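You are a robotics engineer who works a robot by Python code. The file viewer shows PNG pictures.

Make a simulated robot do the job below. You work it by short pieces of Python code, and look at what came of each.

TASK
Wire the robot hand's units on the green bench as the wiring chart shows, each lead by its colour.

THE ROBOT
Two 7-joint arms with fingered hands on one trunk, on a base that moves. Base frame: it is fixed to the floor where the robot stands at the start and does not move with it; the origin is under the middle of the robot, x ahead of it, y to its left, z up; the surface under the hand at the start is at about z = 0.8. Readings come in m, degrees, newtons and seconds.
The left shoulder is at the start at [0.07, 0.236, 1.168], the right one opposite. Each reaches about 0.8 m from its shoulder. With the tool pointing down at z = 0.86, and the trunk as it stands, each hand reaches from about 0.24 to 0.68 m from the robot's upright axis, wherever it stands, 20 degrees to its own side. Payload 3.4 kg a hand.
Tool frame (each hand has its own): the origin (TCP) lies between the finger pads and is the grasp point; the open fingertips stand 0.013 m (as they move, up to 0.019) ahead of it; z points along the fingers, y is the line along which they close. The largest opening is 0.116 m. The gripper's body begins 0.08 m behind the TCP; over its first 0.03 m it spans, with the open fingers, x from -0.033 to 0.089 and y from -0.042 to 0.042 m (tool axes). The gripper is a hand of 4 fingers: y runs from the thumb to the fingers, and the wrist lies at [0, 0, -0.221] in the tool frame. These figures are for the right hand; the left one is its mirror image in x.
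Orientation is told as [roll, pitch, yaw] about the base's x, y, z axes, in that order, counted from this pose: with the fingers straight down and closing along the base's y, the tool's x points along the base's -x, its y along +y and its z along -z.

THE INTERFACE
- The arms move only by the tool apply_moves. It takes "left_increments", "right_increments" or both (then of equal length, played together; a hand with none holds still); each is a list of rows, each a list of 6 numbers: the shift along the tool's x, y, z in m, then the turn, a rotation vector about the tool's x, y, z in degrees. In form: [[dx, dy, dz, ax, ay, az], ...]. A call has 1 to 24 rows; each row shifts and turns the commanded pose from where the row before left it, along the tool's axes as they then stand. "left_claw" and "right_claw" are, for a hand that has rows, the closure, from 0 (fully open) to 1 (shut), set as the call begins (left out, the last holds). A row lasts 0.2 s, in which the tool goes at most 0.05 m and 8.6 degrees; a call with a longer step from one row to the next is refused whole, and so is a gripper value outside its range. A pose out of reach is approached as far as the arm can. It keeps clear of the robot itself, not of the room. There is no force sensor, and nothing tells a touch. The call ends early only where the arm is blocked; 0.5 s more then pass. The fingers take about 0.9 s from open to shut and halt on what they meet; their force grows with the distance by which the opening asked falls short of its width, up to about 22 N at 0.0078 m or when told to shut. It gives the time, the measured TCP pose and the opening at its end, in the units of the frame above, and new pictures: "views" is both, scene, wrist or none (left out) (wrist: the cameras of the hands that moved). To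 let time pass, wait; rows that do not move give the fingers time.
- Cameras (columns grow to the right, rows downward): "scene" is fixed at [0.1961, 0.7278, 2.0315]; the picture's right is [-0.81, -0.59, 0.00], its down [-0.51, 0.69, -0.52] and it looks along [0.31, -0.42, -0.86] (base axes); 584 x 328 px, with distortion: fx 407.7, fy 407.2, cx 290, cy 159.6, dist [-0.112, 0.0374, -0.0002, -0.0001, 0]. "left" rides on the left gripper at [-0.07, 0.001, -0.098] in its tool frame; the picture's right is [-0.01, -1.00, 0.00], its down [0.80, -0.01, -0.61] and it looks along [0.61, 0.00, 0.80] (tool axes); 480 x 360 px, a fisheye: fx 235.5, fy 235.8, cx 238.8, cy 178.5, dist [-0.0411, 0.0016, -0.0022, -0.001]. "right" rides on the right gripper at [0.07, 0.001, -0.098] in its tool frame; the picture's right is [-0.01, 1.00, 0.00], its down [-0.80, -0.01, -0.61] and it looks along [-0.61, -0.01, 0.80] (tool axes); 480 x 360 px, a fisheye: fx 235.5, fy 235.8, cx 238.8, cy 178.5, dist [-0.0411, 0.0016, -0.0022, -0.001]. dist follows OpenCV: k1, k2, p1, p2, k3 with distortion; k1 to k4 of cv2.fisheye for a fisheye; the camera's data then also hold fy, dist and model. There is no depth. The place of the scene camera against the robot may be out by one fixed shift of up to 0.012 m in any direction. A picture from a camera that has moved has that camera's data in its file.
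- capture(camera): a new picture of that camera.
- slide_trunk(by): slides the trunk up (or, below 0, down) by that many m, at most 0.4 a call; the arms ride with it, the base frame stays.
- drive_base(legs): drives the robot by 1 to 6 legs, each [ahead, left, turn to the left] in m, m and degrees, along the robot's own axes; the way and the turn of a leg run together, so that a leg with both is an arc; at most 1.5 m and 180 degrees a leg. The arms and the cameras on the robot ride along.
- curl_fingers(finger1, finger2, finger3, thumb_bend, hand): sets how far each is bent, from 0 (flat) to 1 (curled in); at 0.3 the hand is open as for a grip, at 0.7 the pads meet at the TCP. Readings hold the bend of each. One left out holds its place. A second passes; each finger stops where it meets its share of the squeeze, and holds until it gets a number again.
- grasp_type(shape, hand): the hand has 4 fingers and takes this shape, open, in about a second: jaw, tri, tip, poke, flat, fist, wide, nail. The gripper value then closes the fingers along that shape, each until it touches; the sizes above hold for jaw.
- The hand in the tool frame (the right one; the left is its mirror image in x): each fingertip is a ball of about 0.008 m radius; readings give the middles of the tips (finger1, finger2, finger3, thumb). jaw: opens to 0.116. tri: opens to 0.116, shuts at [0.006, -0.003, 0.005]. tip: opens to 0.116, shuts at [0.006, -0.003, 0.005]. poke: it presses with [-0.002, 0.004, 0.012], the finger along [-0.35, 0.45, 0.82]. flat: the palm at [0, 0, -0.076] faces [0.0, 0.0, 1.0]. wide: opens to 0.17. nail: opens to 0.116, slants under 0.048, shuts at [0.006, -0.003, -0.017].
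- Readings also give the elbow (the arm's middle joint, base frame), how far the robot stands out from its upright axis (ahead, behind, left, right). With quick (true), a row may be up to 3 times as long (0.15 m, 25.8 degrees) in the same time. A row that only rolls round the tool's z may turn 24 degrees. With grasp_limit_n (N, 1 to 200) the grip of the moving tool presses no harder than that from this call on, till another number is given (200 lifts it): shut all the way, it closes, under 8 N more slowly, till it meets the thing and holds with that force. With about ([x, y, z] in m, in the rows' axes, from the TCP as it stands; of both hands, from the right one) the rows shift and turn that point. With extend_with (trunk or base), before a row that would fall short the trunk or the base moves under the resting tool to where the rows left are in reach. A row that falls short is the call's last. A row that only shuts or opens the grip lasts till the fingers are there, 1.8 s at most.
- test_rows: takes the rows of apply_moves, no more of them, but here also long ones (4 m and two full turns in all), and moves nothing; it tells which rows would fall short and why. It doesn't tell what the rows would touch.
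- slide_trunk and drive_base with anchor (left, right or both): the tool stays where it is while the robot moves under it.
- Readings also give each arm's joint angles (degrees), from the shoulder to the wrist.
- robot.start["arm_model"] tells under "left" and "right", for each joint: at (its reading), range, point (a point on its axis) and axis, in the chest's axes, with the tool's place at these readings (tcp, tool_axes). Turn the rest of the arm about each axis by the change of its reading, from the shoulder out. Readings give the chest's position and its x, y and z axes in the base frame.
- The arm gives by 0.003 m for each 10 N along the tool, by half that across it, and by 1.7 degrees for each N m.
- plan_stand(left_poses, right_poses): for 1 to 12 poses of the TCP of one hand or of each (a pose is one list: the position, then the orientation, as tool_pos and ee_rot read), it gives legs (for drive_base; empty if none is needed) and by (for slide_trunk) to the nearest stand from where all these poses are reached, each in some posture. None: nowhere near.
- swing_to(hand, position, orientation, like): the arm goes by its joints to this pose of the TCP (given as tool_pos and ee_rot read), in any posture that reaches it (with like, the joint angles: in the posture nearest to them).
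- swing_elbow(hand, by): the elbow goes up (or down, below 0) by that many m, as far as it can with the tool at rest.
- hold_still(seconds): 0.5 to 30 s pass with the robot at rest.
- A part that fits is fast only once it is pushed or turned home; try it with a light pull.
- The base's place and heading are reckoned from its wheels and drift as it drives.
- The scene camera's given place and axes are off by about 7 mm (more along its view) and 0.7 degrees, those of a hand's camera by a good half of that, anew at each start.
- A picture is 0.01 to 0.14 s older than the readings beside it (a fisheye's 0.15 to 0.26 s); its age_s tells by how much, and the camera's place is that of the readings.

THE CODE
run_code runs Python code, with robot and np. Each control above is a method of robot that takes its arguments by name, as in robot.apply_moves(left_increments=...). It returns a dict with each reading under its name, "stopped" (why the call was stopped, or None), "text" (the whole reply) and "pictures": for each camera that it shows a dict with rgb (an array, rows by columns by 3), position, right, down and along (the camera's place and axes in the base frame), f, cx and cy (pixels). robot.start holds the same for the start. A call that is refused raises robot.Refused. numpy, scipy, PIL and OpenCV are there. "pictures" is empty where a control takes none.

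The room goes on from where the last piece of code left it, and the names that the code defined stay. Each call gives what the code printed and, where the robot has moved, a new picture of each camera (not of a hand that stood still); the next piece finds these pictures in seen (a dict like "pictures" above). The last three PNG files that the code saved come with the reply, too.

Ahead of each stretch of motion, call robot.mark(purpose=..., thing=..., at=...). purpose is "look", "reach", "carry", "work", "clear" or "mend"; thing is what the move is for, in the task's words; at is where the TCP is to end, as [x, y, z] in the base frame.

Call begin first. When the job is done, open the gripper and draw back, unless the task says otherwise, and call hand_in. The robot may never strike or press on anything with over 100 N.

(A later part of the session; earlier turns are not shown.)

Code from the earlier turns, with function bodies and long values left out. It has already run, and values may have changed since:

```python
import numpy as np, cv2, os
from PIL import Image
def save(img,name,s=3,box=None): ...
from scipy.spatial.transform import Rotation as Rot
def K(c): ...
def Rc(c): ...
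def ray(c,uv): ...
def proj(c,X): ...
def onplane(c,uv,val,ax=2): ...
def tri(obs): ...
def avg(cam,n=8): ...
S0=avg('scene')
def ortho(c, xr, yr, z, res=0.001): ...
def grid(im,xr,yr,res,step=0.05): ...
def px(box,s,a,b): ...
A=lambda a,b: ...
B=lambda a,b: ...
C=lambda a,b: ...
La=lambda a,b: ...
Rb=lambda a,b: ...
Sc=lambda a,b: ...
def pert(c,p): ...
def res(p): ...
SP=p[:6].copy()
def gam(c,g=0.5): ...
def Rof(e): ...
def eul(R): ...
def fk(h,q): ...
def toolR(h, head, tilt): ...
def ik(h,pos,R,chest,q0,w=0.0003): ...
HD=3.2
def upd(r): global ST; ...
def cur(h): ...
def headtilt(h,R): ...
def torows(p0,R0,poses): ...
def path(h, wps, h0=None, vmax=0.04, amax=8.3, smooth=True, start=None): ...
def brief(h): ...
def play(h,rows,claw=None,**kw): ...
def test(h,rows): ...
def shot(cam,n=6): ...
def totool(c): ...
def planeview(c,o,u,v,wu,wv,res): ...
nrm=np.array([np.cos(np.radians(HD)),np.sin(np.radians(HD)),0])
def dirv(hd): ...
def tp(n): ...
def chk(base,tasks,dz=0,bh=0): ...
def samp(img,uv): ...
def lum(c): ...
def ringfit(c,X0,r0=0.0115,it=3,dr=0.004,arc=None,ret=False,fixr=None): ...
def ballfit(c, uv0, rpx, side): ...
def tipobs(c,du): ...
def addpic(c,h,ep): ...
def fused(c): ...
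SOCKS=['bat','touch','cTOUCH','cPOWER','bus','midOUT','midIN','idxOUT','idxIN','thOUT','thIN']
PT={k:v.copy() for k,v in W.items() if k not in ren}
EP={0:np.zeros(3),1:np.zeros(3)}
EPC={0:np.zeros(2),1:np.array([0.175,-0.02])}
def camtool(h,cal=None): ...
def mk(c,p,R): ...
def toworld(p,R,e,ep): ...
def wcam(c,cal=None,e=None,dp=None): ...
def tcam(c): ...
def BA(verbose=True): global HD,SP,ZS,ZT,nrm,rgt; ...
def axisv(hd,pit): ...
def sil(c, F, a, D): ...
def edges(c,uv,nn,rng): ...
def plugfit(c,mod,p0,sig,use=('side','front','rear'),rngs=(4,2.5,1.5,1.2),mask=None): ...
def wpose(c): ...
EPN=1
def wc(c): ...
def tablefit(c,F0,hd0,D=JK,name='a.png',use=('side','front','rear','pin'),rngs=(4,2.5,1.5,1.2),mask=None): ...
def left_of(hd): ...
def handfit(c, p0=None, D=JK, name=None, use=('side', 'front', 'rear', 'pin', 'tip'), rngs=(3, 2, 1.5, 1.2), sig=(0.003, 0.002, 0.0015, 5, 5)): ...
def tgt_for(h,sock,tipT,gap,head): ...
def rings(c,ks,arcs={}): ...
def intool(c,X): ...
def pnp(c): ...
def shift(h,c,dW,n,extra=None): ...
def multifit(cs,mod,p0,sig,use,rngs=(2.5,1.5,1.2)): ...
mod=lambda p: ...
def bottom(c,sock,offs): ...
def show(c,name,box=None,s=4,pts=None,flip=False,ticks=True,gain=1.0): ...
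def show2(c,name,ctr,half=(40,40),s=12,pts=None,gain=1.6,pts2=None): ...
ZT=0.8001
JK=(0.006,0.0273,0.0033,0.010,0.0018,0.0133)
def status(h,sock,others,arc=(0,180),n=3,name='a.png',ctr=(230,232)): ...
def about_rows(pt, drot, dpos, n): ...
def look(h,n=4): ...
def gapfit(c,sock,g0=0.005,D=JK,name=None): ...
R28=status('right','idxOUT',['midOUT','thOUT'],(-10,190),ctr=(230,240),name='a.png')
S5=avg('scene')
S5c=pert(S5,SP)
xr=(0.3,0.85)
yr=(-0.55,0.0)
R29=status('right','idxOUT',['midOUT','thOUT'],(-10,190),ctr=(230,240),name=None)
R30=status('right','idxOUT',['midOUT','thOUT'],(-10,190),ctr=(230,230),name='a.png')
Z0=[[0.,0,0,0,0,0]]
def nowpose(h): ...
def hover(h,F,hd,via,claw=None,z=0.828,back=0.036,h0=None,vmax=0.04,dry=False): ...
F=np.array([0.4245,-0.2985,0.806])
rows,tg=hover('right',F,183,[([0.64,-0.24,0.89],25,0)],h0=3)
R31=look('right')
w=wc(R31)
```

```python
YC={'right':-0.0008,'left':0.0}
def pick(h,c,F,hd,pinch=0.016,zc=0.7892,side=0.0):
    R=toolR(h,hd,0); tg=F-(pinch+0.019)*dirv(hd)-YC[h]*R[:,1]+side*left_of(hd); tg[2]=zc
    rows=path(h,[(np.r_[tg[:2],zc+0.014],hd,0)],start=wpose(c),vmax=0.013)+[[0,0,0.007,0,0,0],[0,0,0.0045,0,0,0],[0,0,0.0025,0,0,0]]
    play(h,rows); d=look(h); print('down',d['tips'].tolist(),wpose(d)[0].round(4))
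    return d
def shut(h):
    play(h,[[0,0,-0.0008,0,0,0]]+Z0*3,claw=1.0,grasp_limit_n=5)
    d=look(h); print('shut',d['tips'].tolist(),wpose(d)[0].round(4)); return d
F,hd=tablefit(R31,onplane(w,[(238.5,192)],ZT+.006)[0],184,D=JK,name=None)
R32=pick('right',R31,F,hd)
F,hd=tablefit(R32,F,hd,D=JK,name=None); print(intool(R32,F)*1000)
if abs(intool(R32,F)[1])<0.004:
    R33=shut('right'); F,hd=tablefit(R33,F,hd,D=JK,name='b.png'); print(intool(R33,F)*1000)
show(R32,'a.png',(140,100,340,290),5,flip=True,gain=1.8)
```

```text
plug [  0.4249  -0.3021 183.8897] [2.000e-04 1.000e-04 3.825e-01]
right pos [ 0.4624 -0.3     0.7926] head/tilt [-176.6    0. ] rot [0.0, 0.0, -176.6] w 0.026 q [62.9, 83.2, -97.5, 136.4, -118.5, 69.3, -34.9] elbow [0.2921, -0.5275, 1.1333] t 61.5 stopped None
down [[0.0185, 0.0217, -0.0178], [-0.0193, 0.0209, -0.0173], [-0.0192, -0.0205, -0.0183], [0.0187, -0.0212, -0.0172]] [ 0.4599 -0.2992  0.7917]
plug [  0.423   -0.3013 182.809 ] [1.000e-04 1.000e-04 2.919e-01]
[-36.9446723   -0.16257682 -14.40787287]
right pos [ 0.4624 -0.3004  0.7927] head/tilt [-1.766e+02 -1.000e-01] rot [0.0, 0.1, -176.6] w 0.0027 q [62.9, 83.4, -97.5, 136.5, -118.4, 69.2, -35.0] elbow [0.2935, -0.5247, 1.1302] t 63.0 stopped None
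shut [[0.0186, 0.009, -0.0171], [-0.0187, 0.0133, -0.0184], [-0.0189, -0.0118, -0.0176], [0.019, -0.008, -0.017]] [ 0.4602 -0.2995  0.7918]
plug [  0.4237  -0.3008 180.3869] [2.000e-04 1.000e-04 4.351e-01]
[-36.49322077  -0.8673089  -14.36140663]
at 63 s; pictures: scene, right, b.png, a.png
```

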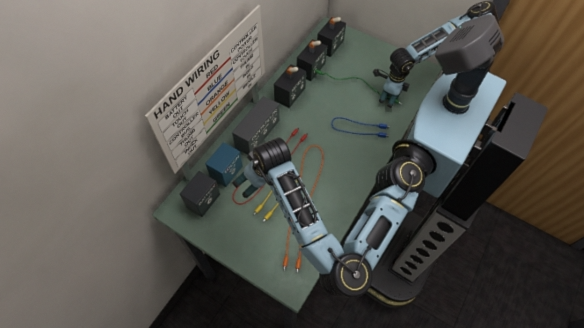

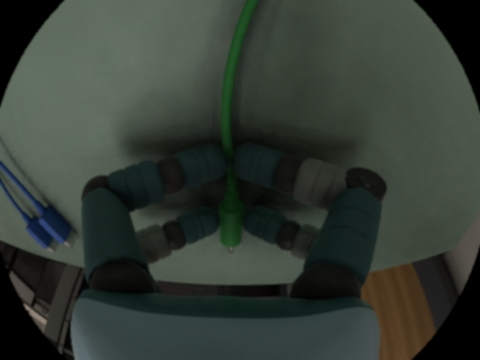

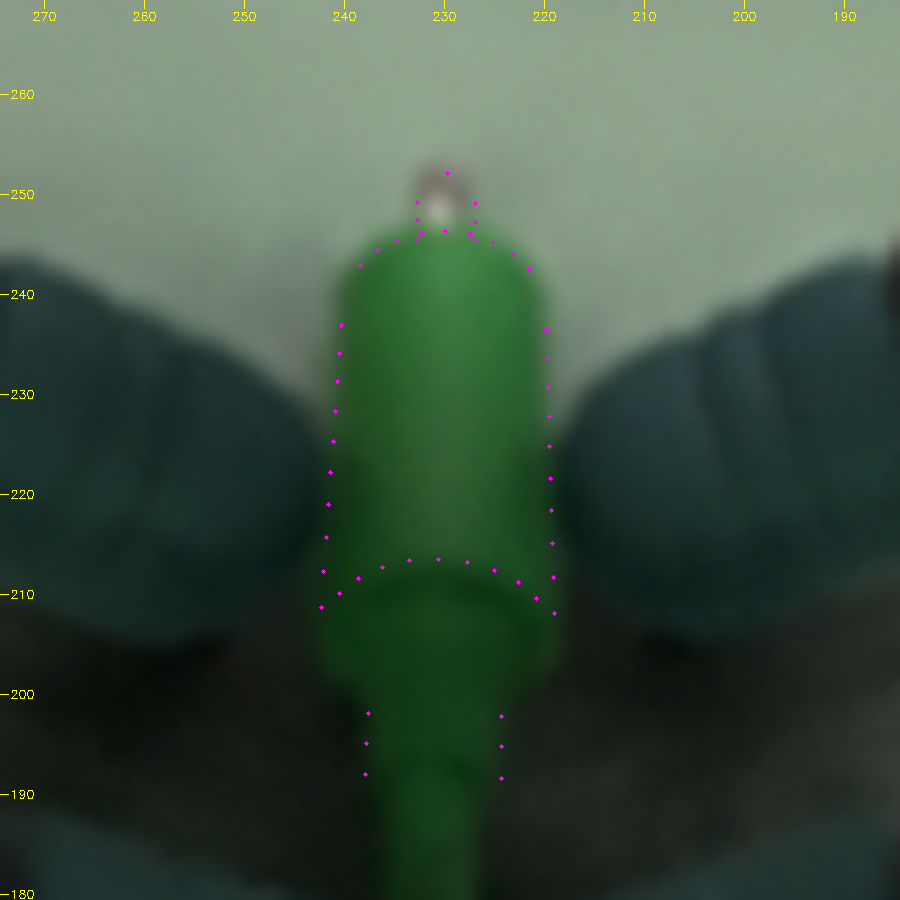

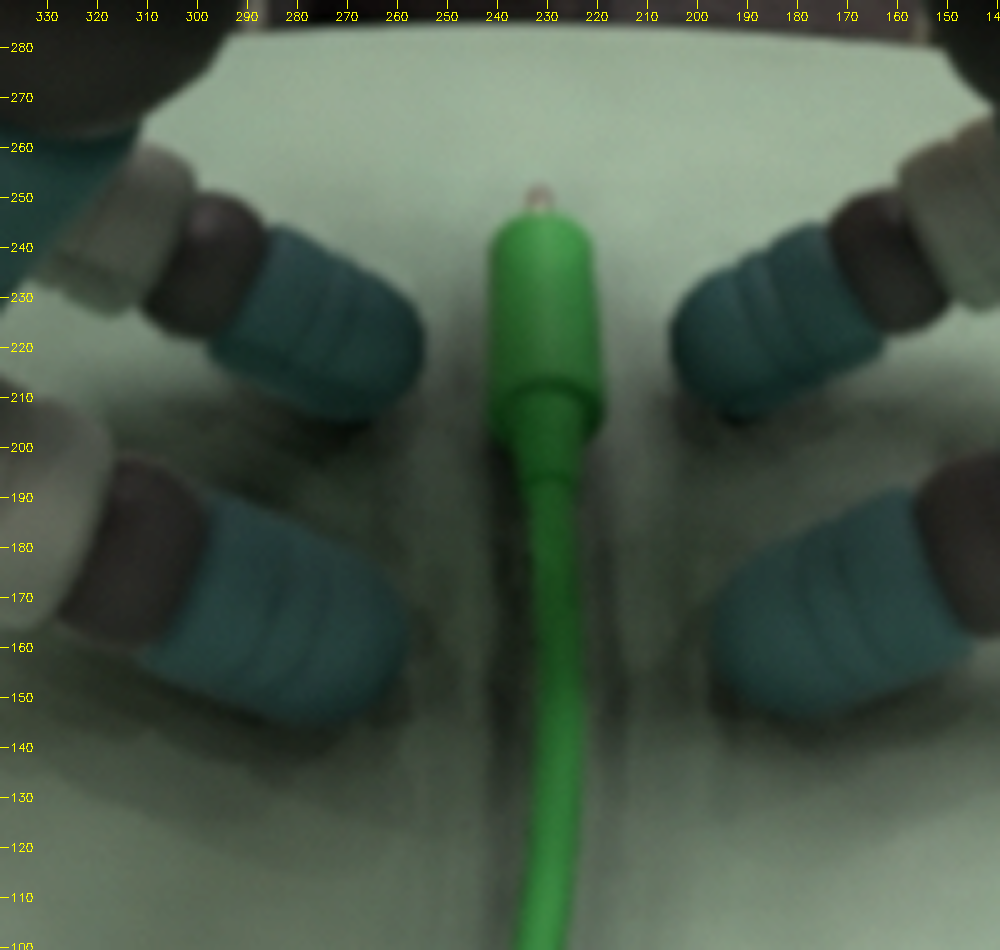

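```python
def carry(h,c,sock,tipT,hd,via,gap=0.010,up=0.0012,h0=None,vmax=0.035,lift=True):
    tg=tgt_for(h,sock,tipT,gap,hd)+[0,0,up]; pw,Rw=wpose(c) if c is not None else nowpose(h)
    rows=[]
    if lift: rows=[[0,0,-0.008,0,0,0]]*2+[[0,0,-0.010,0,0,0]]; pw=pw+[0,0,0.0245]
    pre=tg-0.012*nrm+[0,0,0.001]
    rows=rows+path(h,via+[(pre-0.03*nrm+[0,0,0.008],hd,0),(pre,hd,0)],start=(pw,Rw),h0=h0,vmax=vmax)
    rows+=path(h,[(tg,hd,0)],start=(pre,toolR(h,hd,0)),vmax=0.0065)+Z0
    print(len(rows),'rows'); test(h,rows); return rows,tg
tipT=np.array([-0.0498,-0.0014,-0.0146])
rows,tg=carry('right',R33,'midIN',tipT,HD+2,[([0.48,-0.27,0.85],145,0),([0.56,-0.18,0.85],70,0)],h0=183)
robot.mark(purpose="carry",thing="green lead's second plug to MIDDLE IN",at=list(tg))
r=play('right',rows)
R34=look('right'); w=wc(R34)
show(R34,'a.png',(0,140,480,320),3,flip=True,gain=1.8,pts=proj(w,[PT[k] for k in SOCKS]))
p,F_,a,im=handfit(R34,[0.0365,-0.0009,-0.0146,-3,0],D=JK,sig=(.003,.002,.0004,5,3),name='b.png')
```

```text
28 rows
every row is in reach
right fingertips at the last pose, as now bent (base frame): [[0.681, -0.121, 0.842], [0.718, -0.113, 0.842], [0.72, -0.138, 0.842], [0.682, -0.137, 0.842]]
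right pos [ 0.7    -0.1273  0.8248] head/tilt [ 5.3 -0.2] rot [0.0, 0.2, 5.3] w 0.0021 q [69.9, 24.9, -81.7, 76.9, -107.6, 85.5, 135.9] elbow [0.4878, -0.3496, 1.0784] t 69.8 stopped None
in hand [ 36.7   0.2 -15.2] [-0.1 -2.1] sd [1.2 0.1 0.8] [0.5 1. ] tip [-49.9   0.2 -14.7]
at 70 s; pictures: scene, right, a.png, b.png
```

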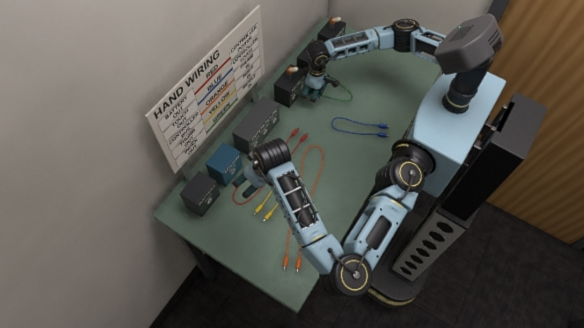

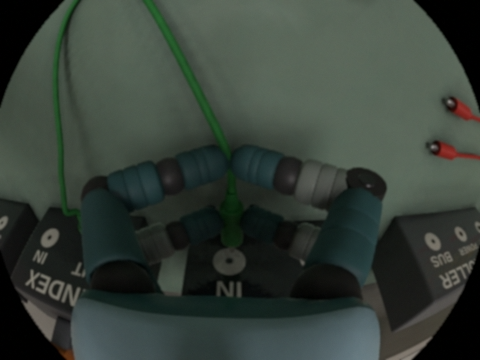

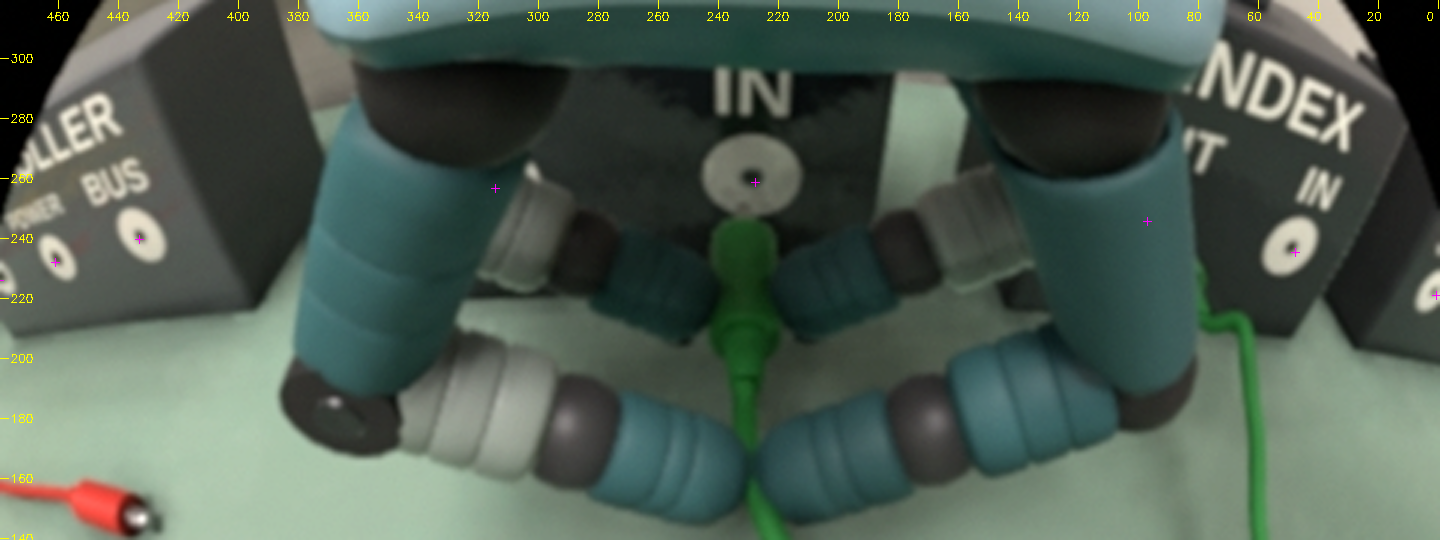

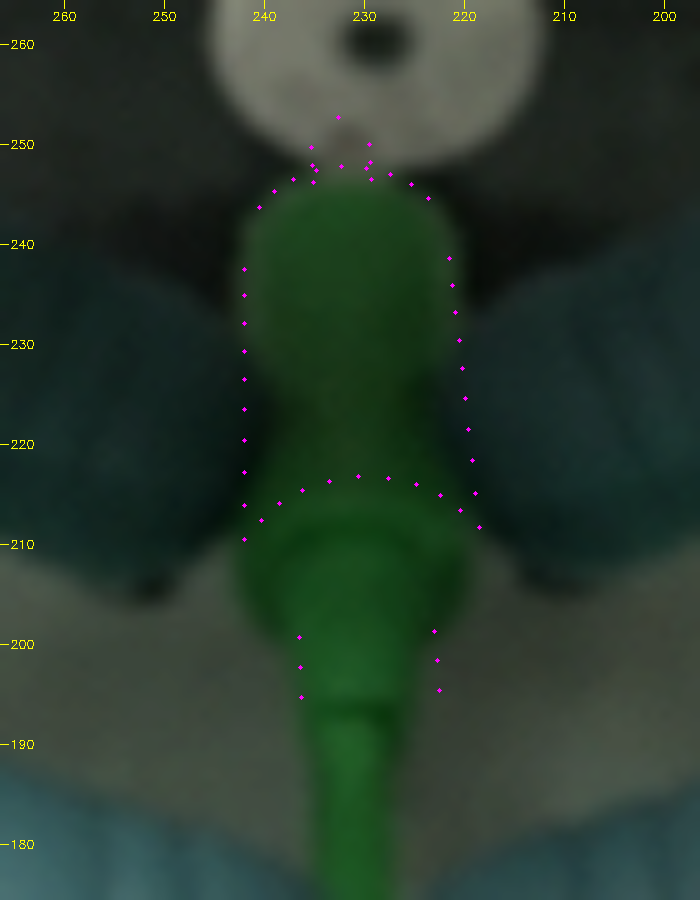

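```python
def inhand(c,p0,D=JK,z=-0.0144,name=None):
    p,F,a,im=handfit(c,[p0[0],p0[1],z,p0[2],0],D=D,sig=(.004,.003,1e-5,3,.01),use=('side','front'),rngs=(3,2,1.5),name=name)
    return p,F+a*D[5]
def to_mouth(h,c,sock,tip,gap=0.001,up=0.0006,yaw=0.0,n=2):
    R=wpose(c)[1]; nT=R.T@nrm; d=c['hole']-gap*nT+np.array([0,0,-up])-tip
    print('to mouth',(d*1000).round(1)); 
    lat=d-nT*(d@nT); ax=nT*(d@nT)
    Rr=Rot.from_rotvec([0,0,np.radians(-yaw)]).as_matrix(); base=tip-Rr@tip
    poses=[(base+lat+ax*0.55,Rr),(base+d,Rr)]
    return torows(np.zeros(3),np.eye(3),poses)+Z0
rings(R34,['midIN','idxIN','bus','cPOWER'],{'midIN':(-50,230)}); pnp(R34); R34['hole']=intool(R34,PT['midIN']); print(R34['hole']*1000)
p,tip=inhand(R34,[0.0365,0,0],name='b.png')
robot.mark(purpose="work",thing="green lead's second plug into MIDDLE IN",at=list(PT['midIN']-0.043*nrm-[0,0,0.014]))
r=play('right',to_mouth('right',R34,'midIN',tip,yaw=-1.5))
R35=status('right','midIN',['idxIN','bus','cPOWER'],(-25,205)); p,tip=inhand(R35,[p[0],p[1],p[3]])
```

```text
midIN [228.9 260.7] 10.94 [-0.   0.8  1.8] 0.09 44
  idxIN [ 49.3 237.2] 11.14 [-0.2  3.5  1.7] 0.09 79
  bus [432.6 241. ] 11.21 [ 0.1 -1.8  1.6] 0.16 63
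  cPOWER [460.5 233.6] 11.14 [ 0.2 -3.2  2. ] 0.22 53
pnp [-1.9 -0.8 -0.4] [-0.03 -0.   -0.01] 5.3
[-60.9065551   -2.69284452 -14.73480866]
in hand [ 38.7  -0.1 -14.4] [-0.4 -0. ] sd [0.4 0.3 0. ] [0.9 0. ] tip [-52.   -0.2 -14.4]
to mouth [-7.9 -2.5 -0.9]
right pos [ 0.7099 -0.1293  0.8249] head/tilt [ 3.6 -0.2] rot [-0.1, 0.2, 3.6] w 0.0021 q [70.3, 23.6, -81.5, 74.0, -107.4, 85.6, 135.9] elbow [0.4865, -0.3382, 1.0807] t 70.6 stopped None
  midIN [232.2 252.6] 10.84 [-0.   0.1  2.2] 0.09 34
  idxIN [ 49.  233.5] 11.08 [-0.2  3.4  1.9] 0.09 76
  bus [440.7 230.4] 11.08 [ 0.2 -4.   2.3] 0.11 61
  cPOWER [467.9 223. ] 11.03 [ 0.3 -6.2  2.7] 0.19 50
pnp [-2.5 -0.2 -0.4] [-0.03 -0.01  0.07] 7.7
tips [[0.0186, 0.009, -0.0171], [-0.0187, 0.0133, -0.0184], [-0.0187, -0.0112, -0.0185], [0.0195, -0.0068, -0.0176]] hole [-52.4  -0.2 -13.8]
in hand [ 36.5   0.  -14.4] [-1.4 -0. ] sd [0.2 0.2 0. ] [0.6 0. ] tip [-49.8  -0.3 -14.4]
at 71 s; pictures: scene, right, b.png, a.png
```

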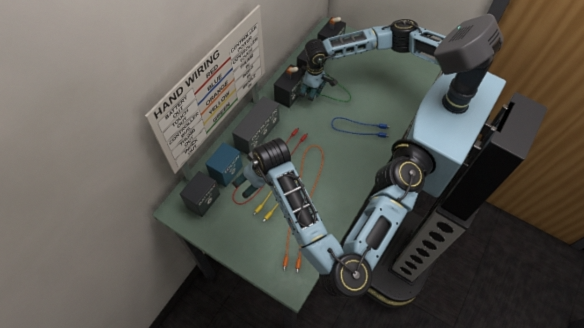

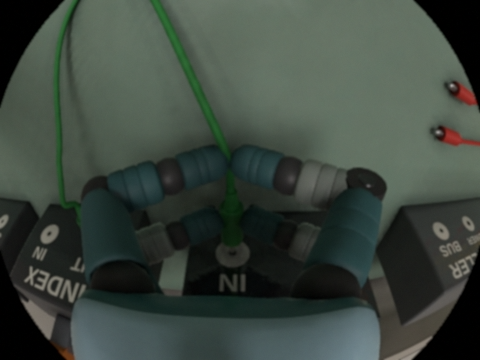

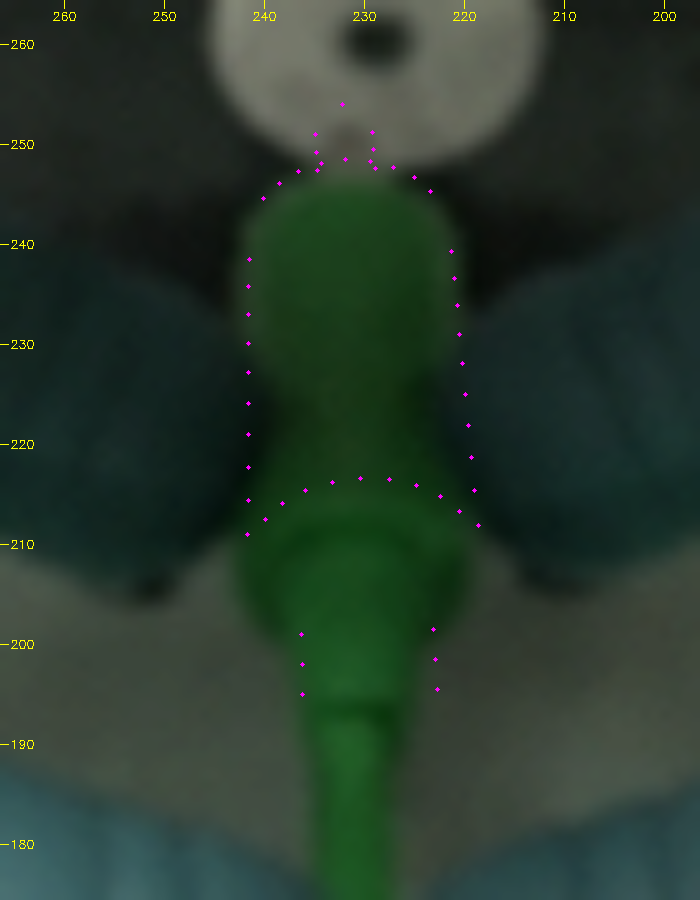

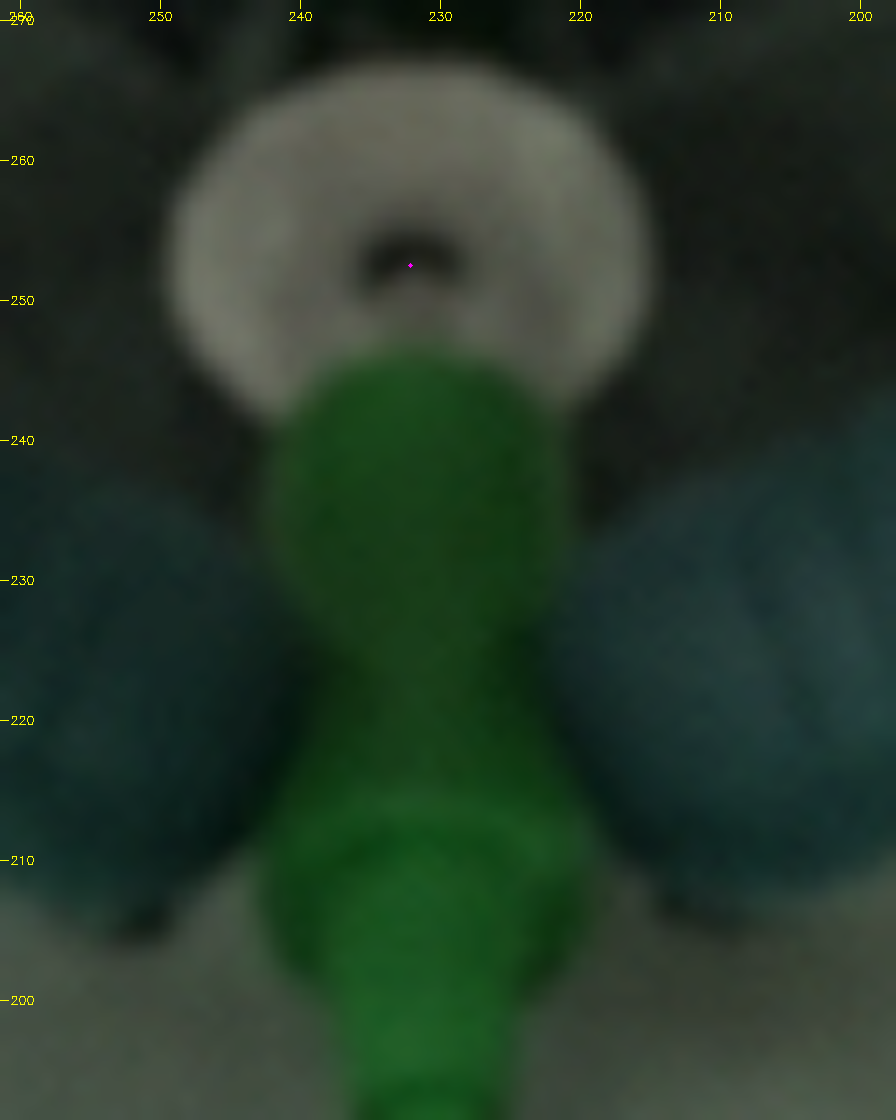

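```python
r=play('right',[[-0.003,0,0.0003,0,0,0],[-0.0035,0,0,0,0,0],[-0.0035,-0.0001,-0.0001,0,0,0],[-0.0025,0,0,0,0,0]]+Z0)
R36=status('right','midIN',['idxIN','bus','cPOWER'],(0,180)); gapfit(R36,'midIN',0.007); p,tip=inhand(R36,[p[0],p[1],p[3]])
```

```text
right pos [ 0.7161 -0.1273  0.8248] head/tilt [ 3.8 -0.2] rot [0.0, 0.2, 3.8] w 0.0021 q [70.7, 21.7, -81.4, 70.1, -107.2, 85.2, 134.0] elbow [0.4949, -0.3359, 1.0816] t 71.6 stopped None
  midIN [231.1 244.7] 10.98 [-0.1  1.   0.7] 0.08 28
  idxIN [ 43.7 226.3] 11.28 [-0.1  1.9  0.4] 0.09 74
  bus [445.1 223.8] 11.27 [-0.   0.3  0.6] 0.16 59
  cPOWER [471.8 217.1] 11.25 [ 0.  -0.3  0.9] 0.23 49
pnp [-0.5 -1.  -0.2] [-0.05 -0.   -0.02] 1.8
tips [[0.0195, 0.0093, -0.0185], [-0.0192, 0.0123, -0.0186], [-0.0187, -0.0112, -0.0185], [0.0195, -0.0068, -0.0176]] hole [-43.5  -0.6 -13.9]
gap mm 7.3 yaw [-0.8]
in hand [ 35.4  -0.1 -14.4] [-2.1 -0. ] sd [0.2 0.2 0. ] [0.8 0. ] tip [-48.7  -0.6 -14.4]
at 72 s; pictures: scene, right, a.png
```

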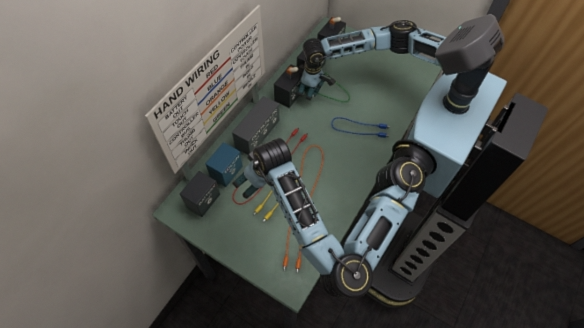

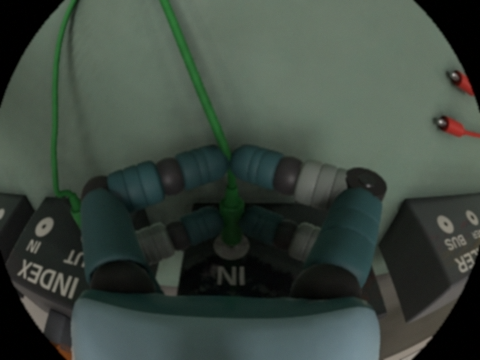

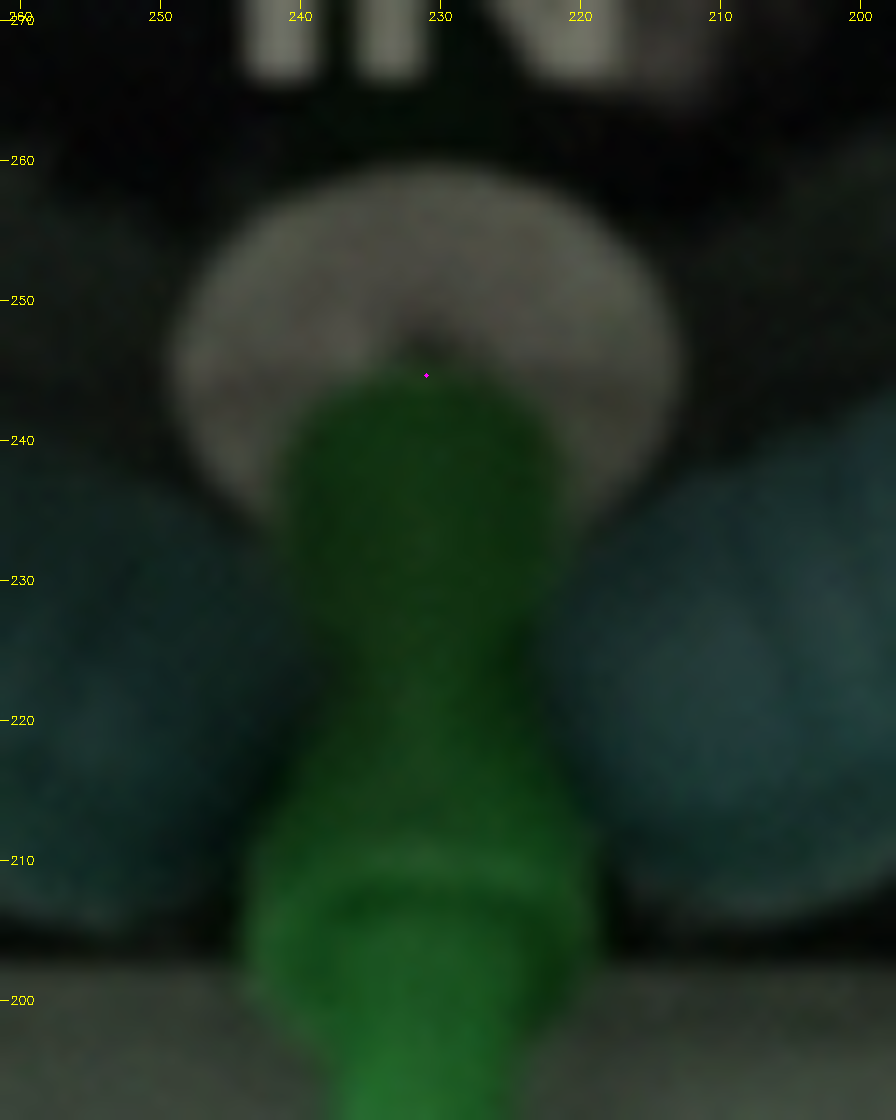

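```python
SG={'right':-1,'left':1}
def behind(h,c,gap,Lb=0.0273,lag=0.0036,zc=-0.0173,claw=0.82):
    sg=SG[h]; want=np.array([sg*(0.0275+Lb+gap),YC[h],zc]); d=c['hole']-want; d[0]-=sg*lag
    rows=[[-sg*0.002,0,0,0,0,0],[0,0,0,0,0,0],list(np.r_[(d[0]+sg*0.002)*.55,d[1]*.6,d[2]*.6,0,0,0]),list(np.r_[(d[0]+sg*0.002)*.45,d[1]*.4,d[2]*.4,0,0,0])]+Z0
    play(h,[[float(v) for v in r] for r in rows],claw=claw)
def press(h,c,gap,Lb=0.0273,zc=-0.0173,extra=0.0058,lim=10):
    sg=SG[h]; want=np.array([sg*(0.0272+Lb+gap),YC[h],zc]); d=c['hole']-want; print('centre by',(d*1000).round(1))
    if sg*d[0]>0: ahead=sg*d[0]; d[0]=0
    else: ahead=0
    play(h,[[float(d[0]),float(d[1]),float(d[2]),0,0,0]]+Z0*3,claw=1.0,grasp_limit_n=lim)
    nT=wpose(c)[1].T@nrm; L=gap+ahead+extra; n=int(np.ceil(L/0.0045))
    play(h,[[float(nT[0]*L/n),float(nT[1]*L/n),-0.0001,0,0,0]]*n+Z0)
behind('right',R36,0.0073)
R37=status('right','midIN',['idxIN','bus','cPOWER'],(-10,190),ctr=(230,245)); g=gapfit(R37,'midIN',0.007)
```

```text
right pos [ 0.6994 -0.1298  0.821 ] head/tilt [ 3.6 -0.1] rot [-0.2, 0.1, 3.6] w 0.0217 q [69.5, 25.1, -81.8, 77.3, -108.0, 85.4, 137.8] elbow [0.4882, -0.346, 1.0766] t 72.9 stopped None
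  midIN [232.  261.9] 11.3 [ 0.  -0.1 -2. ] 0.04 40
  idxIN [ 51.  240.8] 11.54 [ 0.1 -2.6 -2.2] 0.1 78
  bus [438.8 237.6] 11.47 [-0.1  2.7 -2.1] 0.13 61
  cPOWER [466.5 229.4] 11.46 [-0.2  3.  -1.6] 0.25 51
pnp [1.8 0.2 0.8] [-0.03 -0.01  0.02] 4.8
tips [[0.0188, 0.0182, -0.0184], [-0.0191, 0.0183, -0.0172], [-0.019, -0.0192, -0.0163], [0.0187, -0.0185, -0.018]] hole [-59.1  -0.5 -16.9]
gap mm 6.9 yaw [-0.5]
at 73 s; pictures: scene, right, a.png
```

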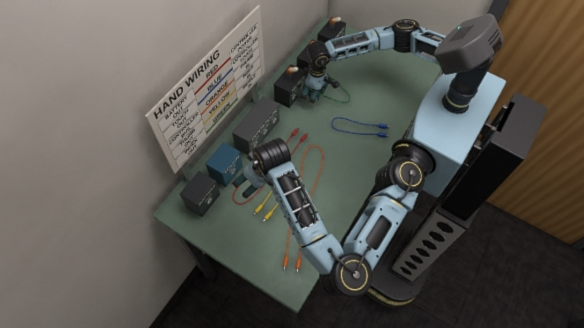

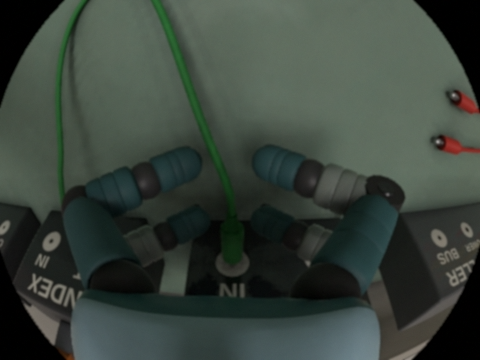

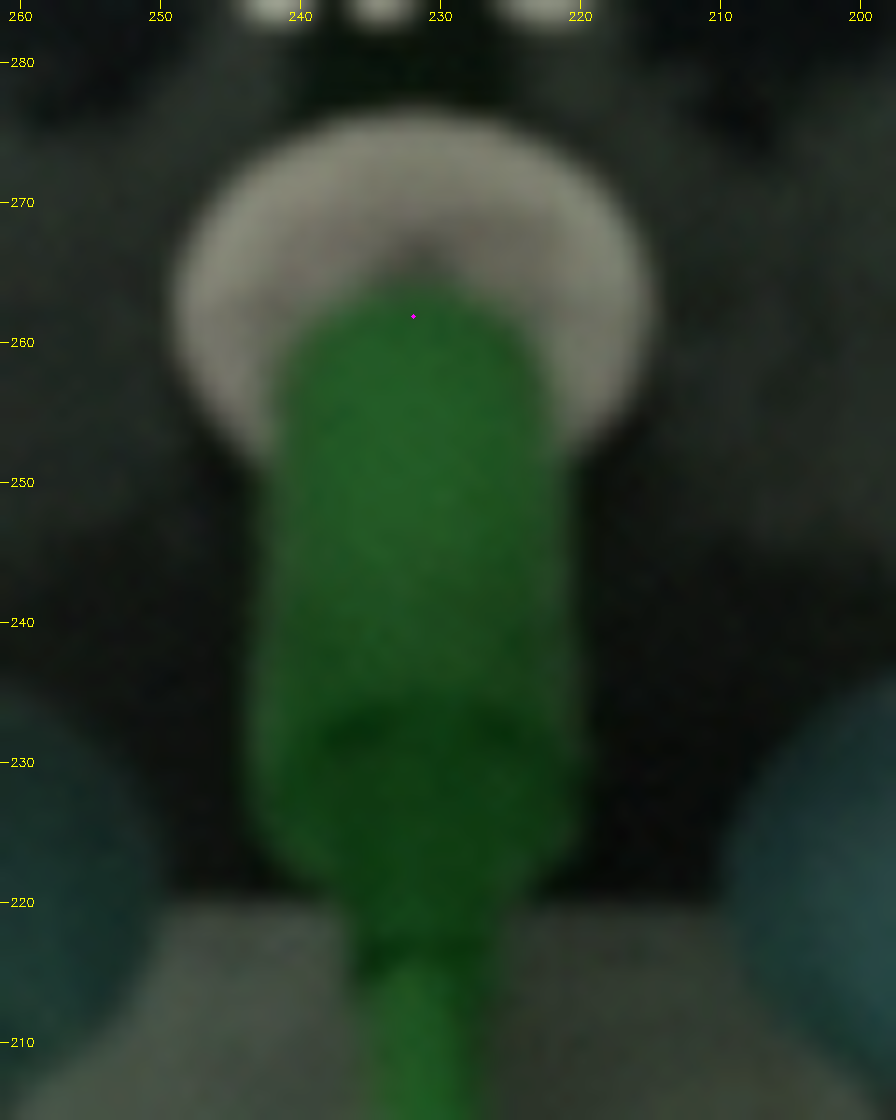

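```python
press('right',R37,g,extra=0.0062)
R38=status('right','midIN',['idxIN','bus','cPOWER'],(-10,190),ctr=(230,240)); g=gapfit(R38,'midIN',0.001)
```

```text
centre by [2.3 0.3 0.4]
right pos [ 0.6964 -0.1294  0.8206] head/tilt [ 3.6 -0.2] rot [-0.1, 0.2, 3.6] w 0.0 q [69.4, 25.4, -81.8, 77.9, -108.0, 85.4, 138.1] elbow [0.4843, -0.3463, 1.0752] t 74.3 stopped None
right pos [ 0.7047 -0.1281  0.8217] head/tilt [3.8 0. ] rot [-0.1, 0.0, 3.8] w 0.0 q [69.8, 23.6, -81.7, 74.1, -107.7, 85.1, 136.1] elbow [0.489, -0.3384, 1.0755] t 75.5 stopped None
  midIN [231.3 259.4] 11.03 [-0.   0.5  0.7] 0.01 29
  idxIN [ 48.4 238.2] 11.28 [-0.   0.9  0.4] 0.11 73
  bus [440.5 235.3] 11.33 [-0.   0.6  0.7] 0.11 57
  cPOWER [467.9 227.2] 11.25 [-0.   0.   1.1] 0.24 48
pnp [-0.2 -0.5 -0.5] [-0.07  0.01 -0.02] 1.2
tips [[0.0185, 0.0078, -0.0167], [-0.0197, 0.0095, -0.0172], [-0.0191, -0.009, -0.0171], [0.0192, -0.0072, -0.0165]] hole [-55.2  -0.8 -17.3]
gap mm 0.2 yaw [0.2]
at 76 s; pictures: scene, right, a.png
```

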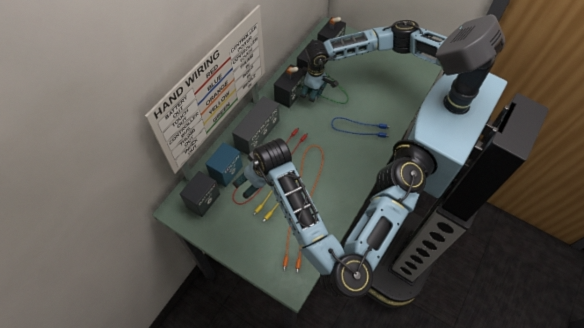

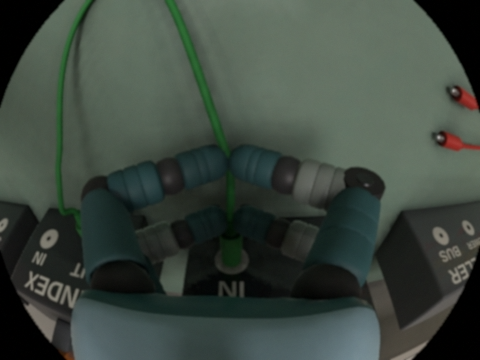

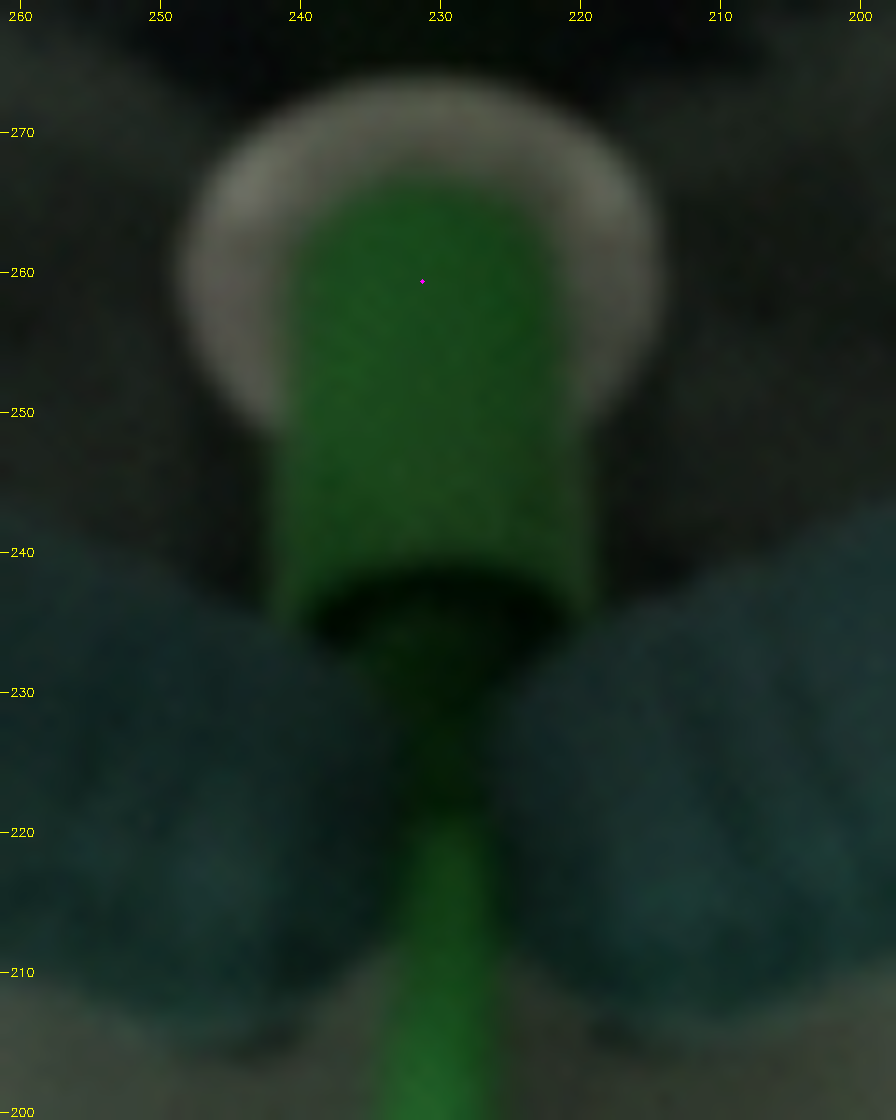

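```python
r=play('right',[[-0.0025,0,0,0,0,0]]+Z0)
R39=status('right','midIN',['idxIN','bus','cPOWER'],(-10,190),ctr=(230,240),name=None); g=gapfit(R39,'midIN',0.001)
def tug(h,d=0.0105): play(h,[[-SG[h]*d/3,0,0,0,0,0]]*3+Z0,claw=1.0,grasp_limit_n=5)
tug('right')
R40=status('right','midIN',['idxIN','bus','cPOWER'],(-10,190),ctr=(230,240)); g=gapfit(R40,'midIN',0.001)
```

```text
right pos [ 0.7063 -0.1276  0.8229] head/tilt [3.8 0.1] rot [-0.2, -0.1, 3.8] w 0.0 q [69.9, 23.4, -81.7, 73.7, -107.8, 85.0, 135.9] elbow [0.4914, -0.34, 1.0801] t 76.2 stopped None
  midIN [231.2 258. ] 10.97 [-0.   0.7  1.1] 0.03 30
  idxIN [ 48.2 237. ] 11.25 [-0.1  2.   0.8] 0.09 80
  bus [440.7 234.4] 11.21 [ 0.  -0.5  1.1] 0.1 63
  cPOWER [468.1 226.4] 11.04 [ 0.1 -1.4  1.4] 0.31 52
pnp [-0.9 -0.7 -0.4] [-0.05  0.    0.  ] 2.0
tips [[0.0185, 0.0078, -0.0167], [-0.0197, 0.0095, -0.0172], [-0.0191, -0.009, -0.0171], [0.0192, -0.0072, -0.0165]] hole [-54.3  -0.9 -16.8]
gap mm 0.2 yaw [0.2]
right pos [ 0.7028 -0.1286  0.8222] head/tilt [ 3.6 -0. ] rot [-0.1, 0.0, 3.6] w 0.0 q [69.7, 24.7, -81.6, 76.3, -107.9, 85.4, 137.3] elbow [0.4882, -0.346, 1.0776] t 77.3 stopped None
  midIN [231.1 259.5] 11.02 [ 0.  -0.1 -0.2] 0.01 31
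  idxIN [ 49.4 238.6] 11.41 [ 0.1 -1.1 -0.7] 0.1 76
  bus [439.6 235.3] 11.38 [-0.   0.8 -0.3] 0.11 60
  cPOWER [467.2 227.2] 11.19 [-0.   0.4  0. ] 0.26 50
pnp [ 0.6  0.1 -0. ] [-0.04  0.    0.04] 1.1
tips [[0.0185, 0.0078, -0.0167], [-0.0197, 0.0095, -0.0172], [-0.0191, -0.009, -0.0171], [0.0192, -0.0072, -0.0165]] hole [-56.5  -1.  -16.5]
gap mm 0.2 yaw [-0.1]
at 77 s; pictures: scene, a.png
```

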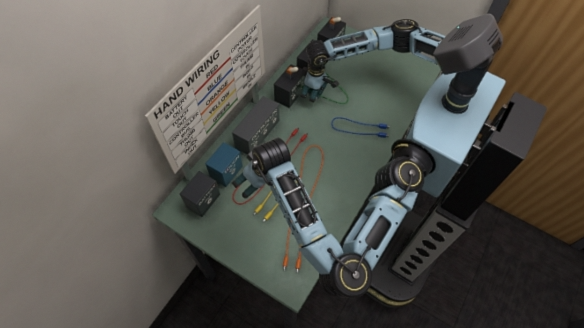

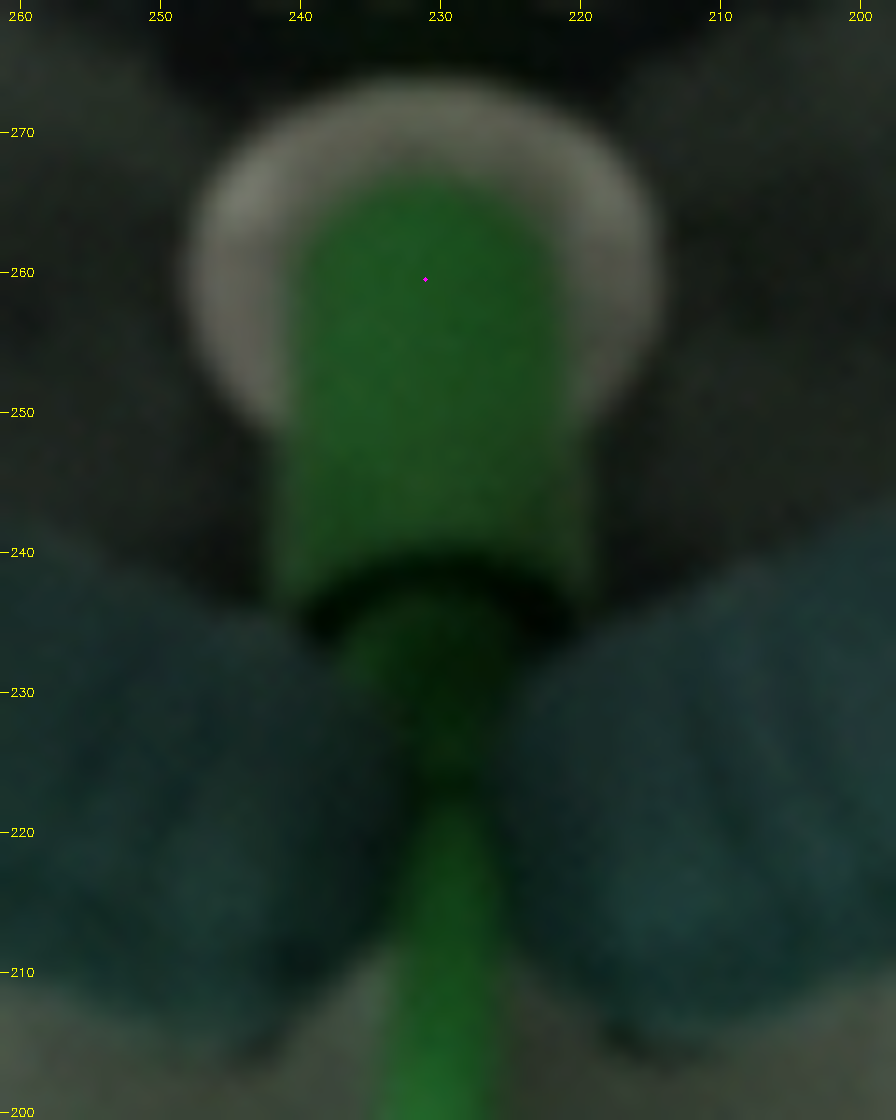

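```python
S1=pert(S0,SP)
q=lambda a,b:px((150,100),3,a,b)
print('back leg foot',onplane(S1,[q(175,535),q(195,535)],0.0))
for z in(0.1,0.15,0.2): print('base edge',z,onplane(S1,[q(633,545),q(660,600),q(740,650),q(815,682)],z).round(3).tolist())
for z in(0.72,0.66): print('front leg',onplane(S1,[q(402,660),q(440,660)],z).round(3).tolist())
S6=avg('scene'); show(gam(S6),'a.png',(250,150,500,328),5)
chk((0.17,0.19),[('right',n) for n in('yel1','yel2','or1','or2')])
chk((0.15,0.16),[('right',n) for n in('yel1','yel2','or1','or2')],bh=15)
```

```text
back leg foot [[0.82481633 0.56500471 0.        ]
 [0.79768612 0.54519612 0.        ]]
base edge 0.1 [[0.194, 0.166, 0.1], [0.115, 0.216, 0.1], [-0.025, 0.211, 0.1], [-0.143, 0.188, 0.1]]
base edge 0.15 [[0.194, 0.181, 0.15], [0.117, 0.229, 0.15], [-0.019, 0.225, 0.15], [-0.134, 0.202, 0.15]]
base edge 0.2 [[0.194, 0.196, 0.2], [0.119, 0.243, 0.2], [-0.013, 0.238, 0.2], [-0.125, 0.217, 0.2]]
front leg [[0.327, 0.59, 0.72], [0.295, 0.567, 0.72]]
front leg [[0.333, 0.583, 0.66], [0.3, 0.559, 0.66]]
(0.17, 0.19) 0 0
   right yel1 0.546 [  58.  -20.  -77.   50. -128.   88.   69.] 0.0 0.0 [ 0.28 -0.12  1.04]
   right yel2 0.523 [  49.  -18.  -71.   62. -140.   95.   73.] 0.0 0.0 [ 0.27 -0.13  1.01]
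   right or1 0.54 [  50.  -22.  -90.   72. -130.   87.   69.] 0.021 6.6 [ 0.26 -0.11  1.01]
   right or2 0.513 [  45.  -22.  -90.   77. -135.   93.   70.] 0.013 4.2 [ 0.24 -0.11  1.  ]
(0.15, 0.16) 0 15
   right yel1 0.525 [  54.   -5.  -67.   62. -134.   93.   75.] 0.0 0.0 [ 0.3  -0.19  1.02]
   right yel2 0.504 [  46.   -6.  -61.   71. -143.   99.   77.] 0.0 0.0 [ 0.27 -0.18  0.99]
   right or1 0.531 [  60.  -22.  -90.   60. -120.   86.   73.] 0.001 0.4 [ 0.28 -0.11  1.05]
   right or2 0.506 [  39.  -22.  -74.   70. -147.  100.   67.] 0.0 0.0 [ 0.23 -0.11  0.98]
at 77 s; pictures: a.png
```

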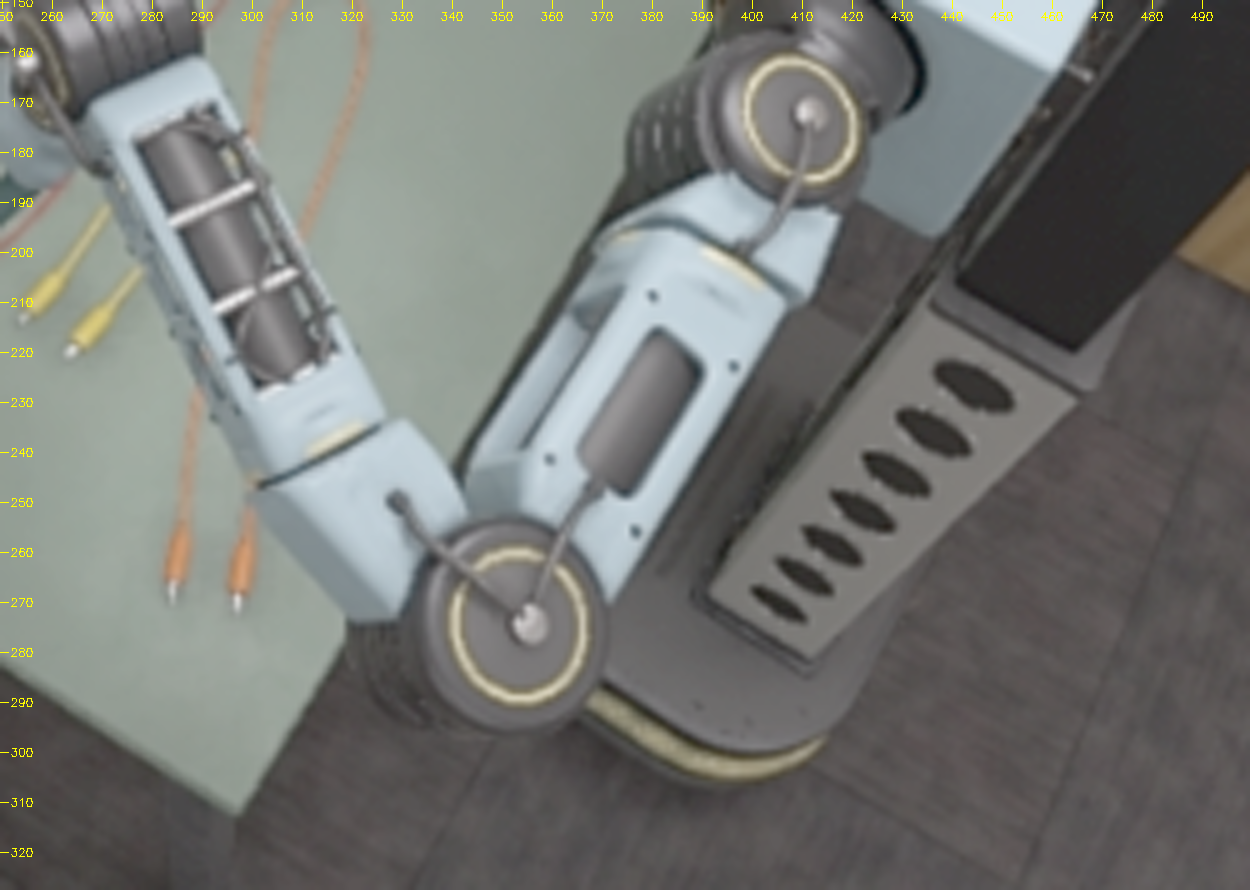

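```python
def release_rows(h):
    sg=SG[h]; return [[0,0,0,0,0,0],[-sg*0.002,0,-0.002,0,0,0],[-sg*0.003,0,-0.008,0,0,0],[-sg*0.006,0,-0.018,0,0,0]]
def after(start,rows):
    p,R=start
    for r in rows: p=p+R@np.array(r[:3]); R=R@Rot.from_rotvec(np.radians(r[3:])).as_matrix()
    return p,R
robot.mark(purpose="clear",thing="green lead's second plug",at=[0.69,-0.13,0.85])
r=play('right',release_rows('right'),claw=0.78)
R41=status('right','midIN',['bus'],(-10,190),ctr=(230,230),name=None); gapfit(R41,'midIN',0.001)
rows=path('right',[([0.65,-0.09,0.90],20,0),([0.555,0.12,0.89],90,0)],start=nowpose('right'),h0=3); test('right',rows)
robot.mark(purpose="reach",thing="yellow lead's first plug",at=[0.554,0.342,0.83])
r=play('right',rows)
r=upd(robot.drive_base(legs=[[0,0.22,0]])); print(r['robot x, y, heading'],r['stopped']); brief('right')
EPN=2; EP[2]=EP[1].copy(); EPC[2]=np.array(r['robot x, y, heading'][:2])
R42=look('right'); w=wc(R42)
show(R42,'a.png',(0,0,480,320),3,flip=True,gain=1.6,pts=proj(w,[PT[k] for k in SOCKS[:3]+['yel1','yel2','or1','or2']]))
```

```text
right pos [ 0.6905 -0.1285  0.8488] head/tilt [ 3.6 -0. ] rot [-0.1, 0.0, 3.6] w 0.0256 q [71.3, 27.2, -80.4, 82.1, -106.6, 88.6, 140.0] elbow [0.4885, -0.3582, 1.0847] t 79.3 stopped None
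  midIN [232.6 240.4] 11.22 [-0.   0.8  1.6] 0.02 45
  bus [423.7 225. ] 11.4 [-0.1  1.4  1.7] 0.14 60
pnp [ 0.  -0.7 -1.4] [-0.08  0.04 -0.07] 3.4
tips [[0.0184, 0.0202, -0.0177], [-0.0189, 0.0209, -0.0172], [-0.019, -0.0199, -0.0175], [0.0196, -0.0211, -0.0172]] hole [-68.6  -0.7   8.8]
gap mm -0.3 yaw [-0.1]
every row is in reach
right fingertips at the last pose, as now bent (base frame): [[0.537, 0.099, 0.908], [0.537, 0.137, 0.908], [0.578, 0.137, 0.908], [0.579, 0.099, 0.908]]
right pos [0.5589 0.1203 0.8924] head/tilt [89.9 -0.2] rot [0.0, 0.2, 89.9] w 0.0255 q [78.2, -10.1, -87.1, 75.4, -102.7, 91.9, 84.9] elbow [0.5035, -0.1791, 1.1099] t 82.1 stopped None
[0.1732, 0.1946, 0.1] None
right pos [0.5583 0.3406 0.8916] head/tilt [89.9 -0.2] rot [0.0, 0.2, 89.9] w 0.0255 q [78.1, -10.2, -87.1, 75.3, -102.7, 91.8, 85.1] elbow [0.5017, 0.0345, 1.1145] t 84.3 stopped None
at 84 s; pictures: scene, right, left, a.png
```

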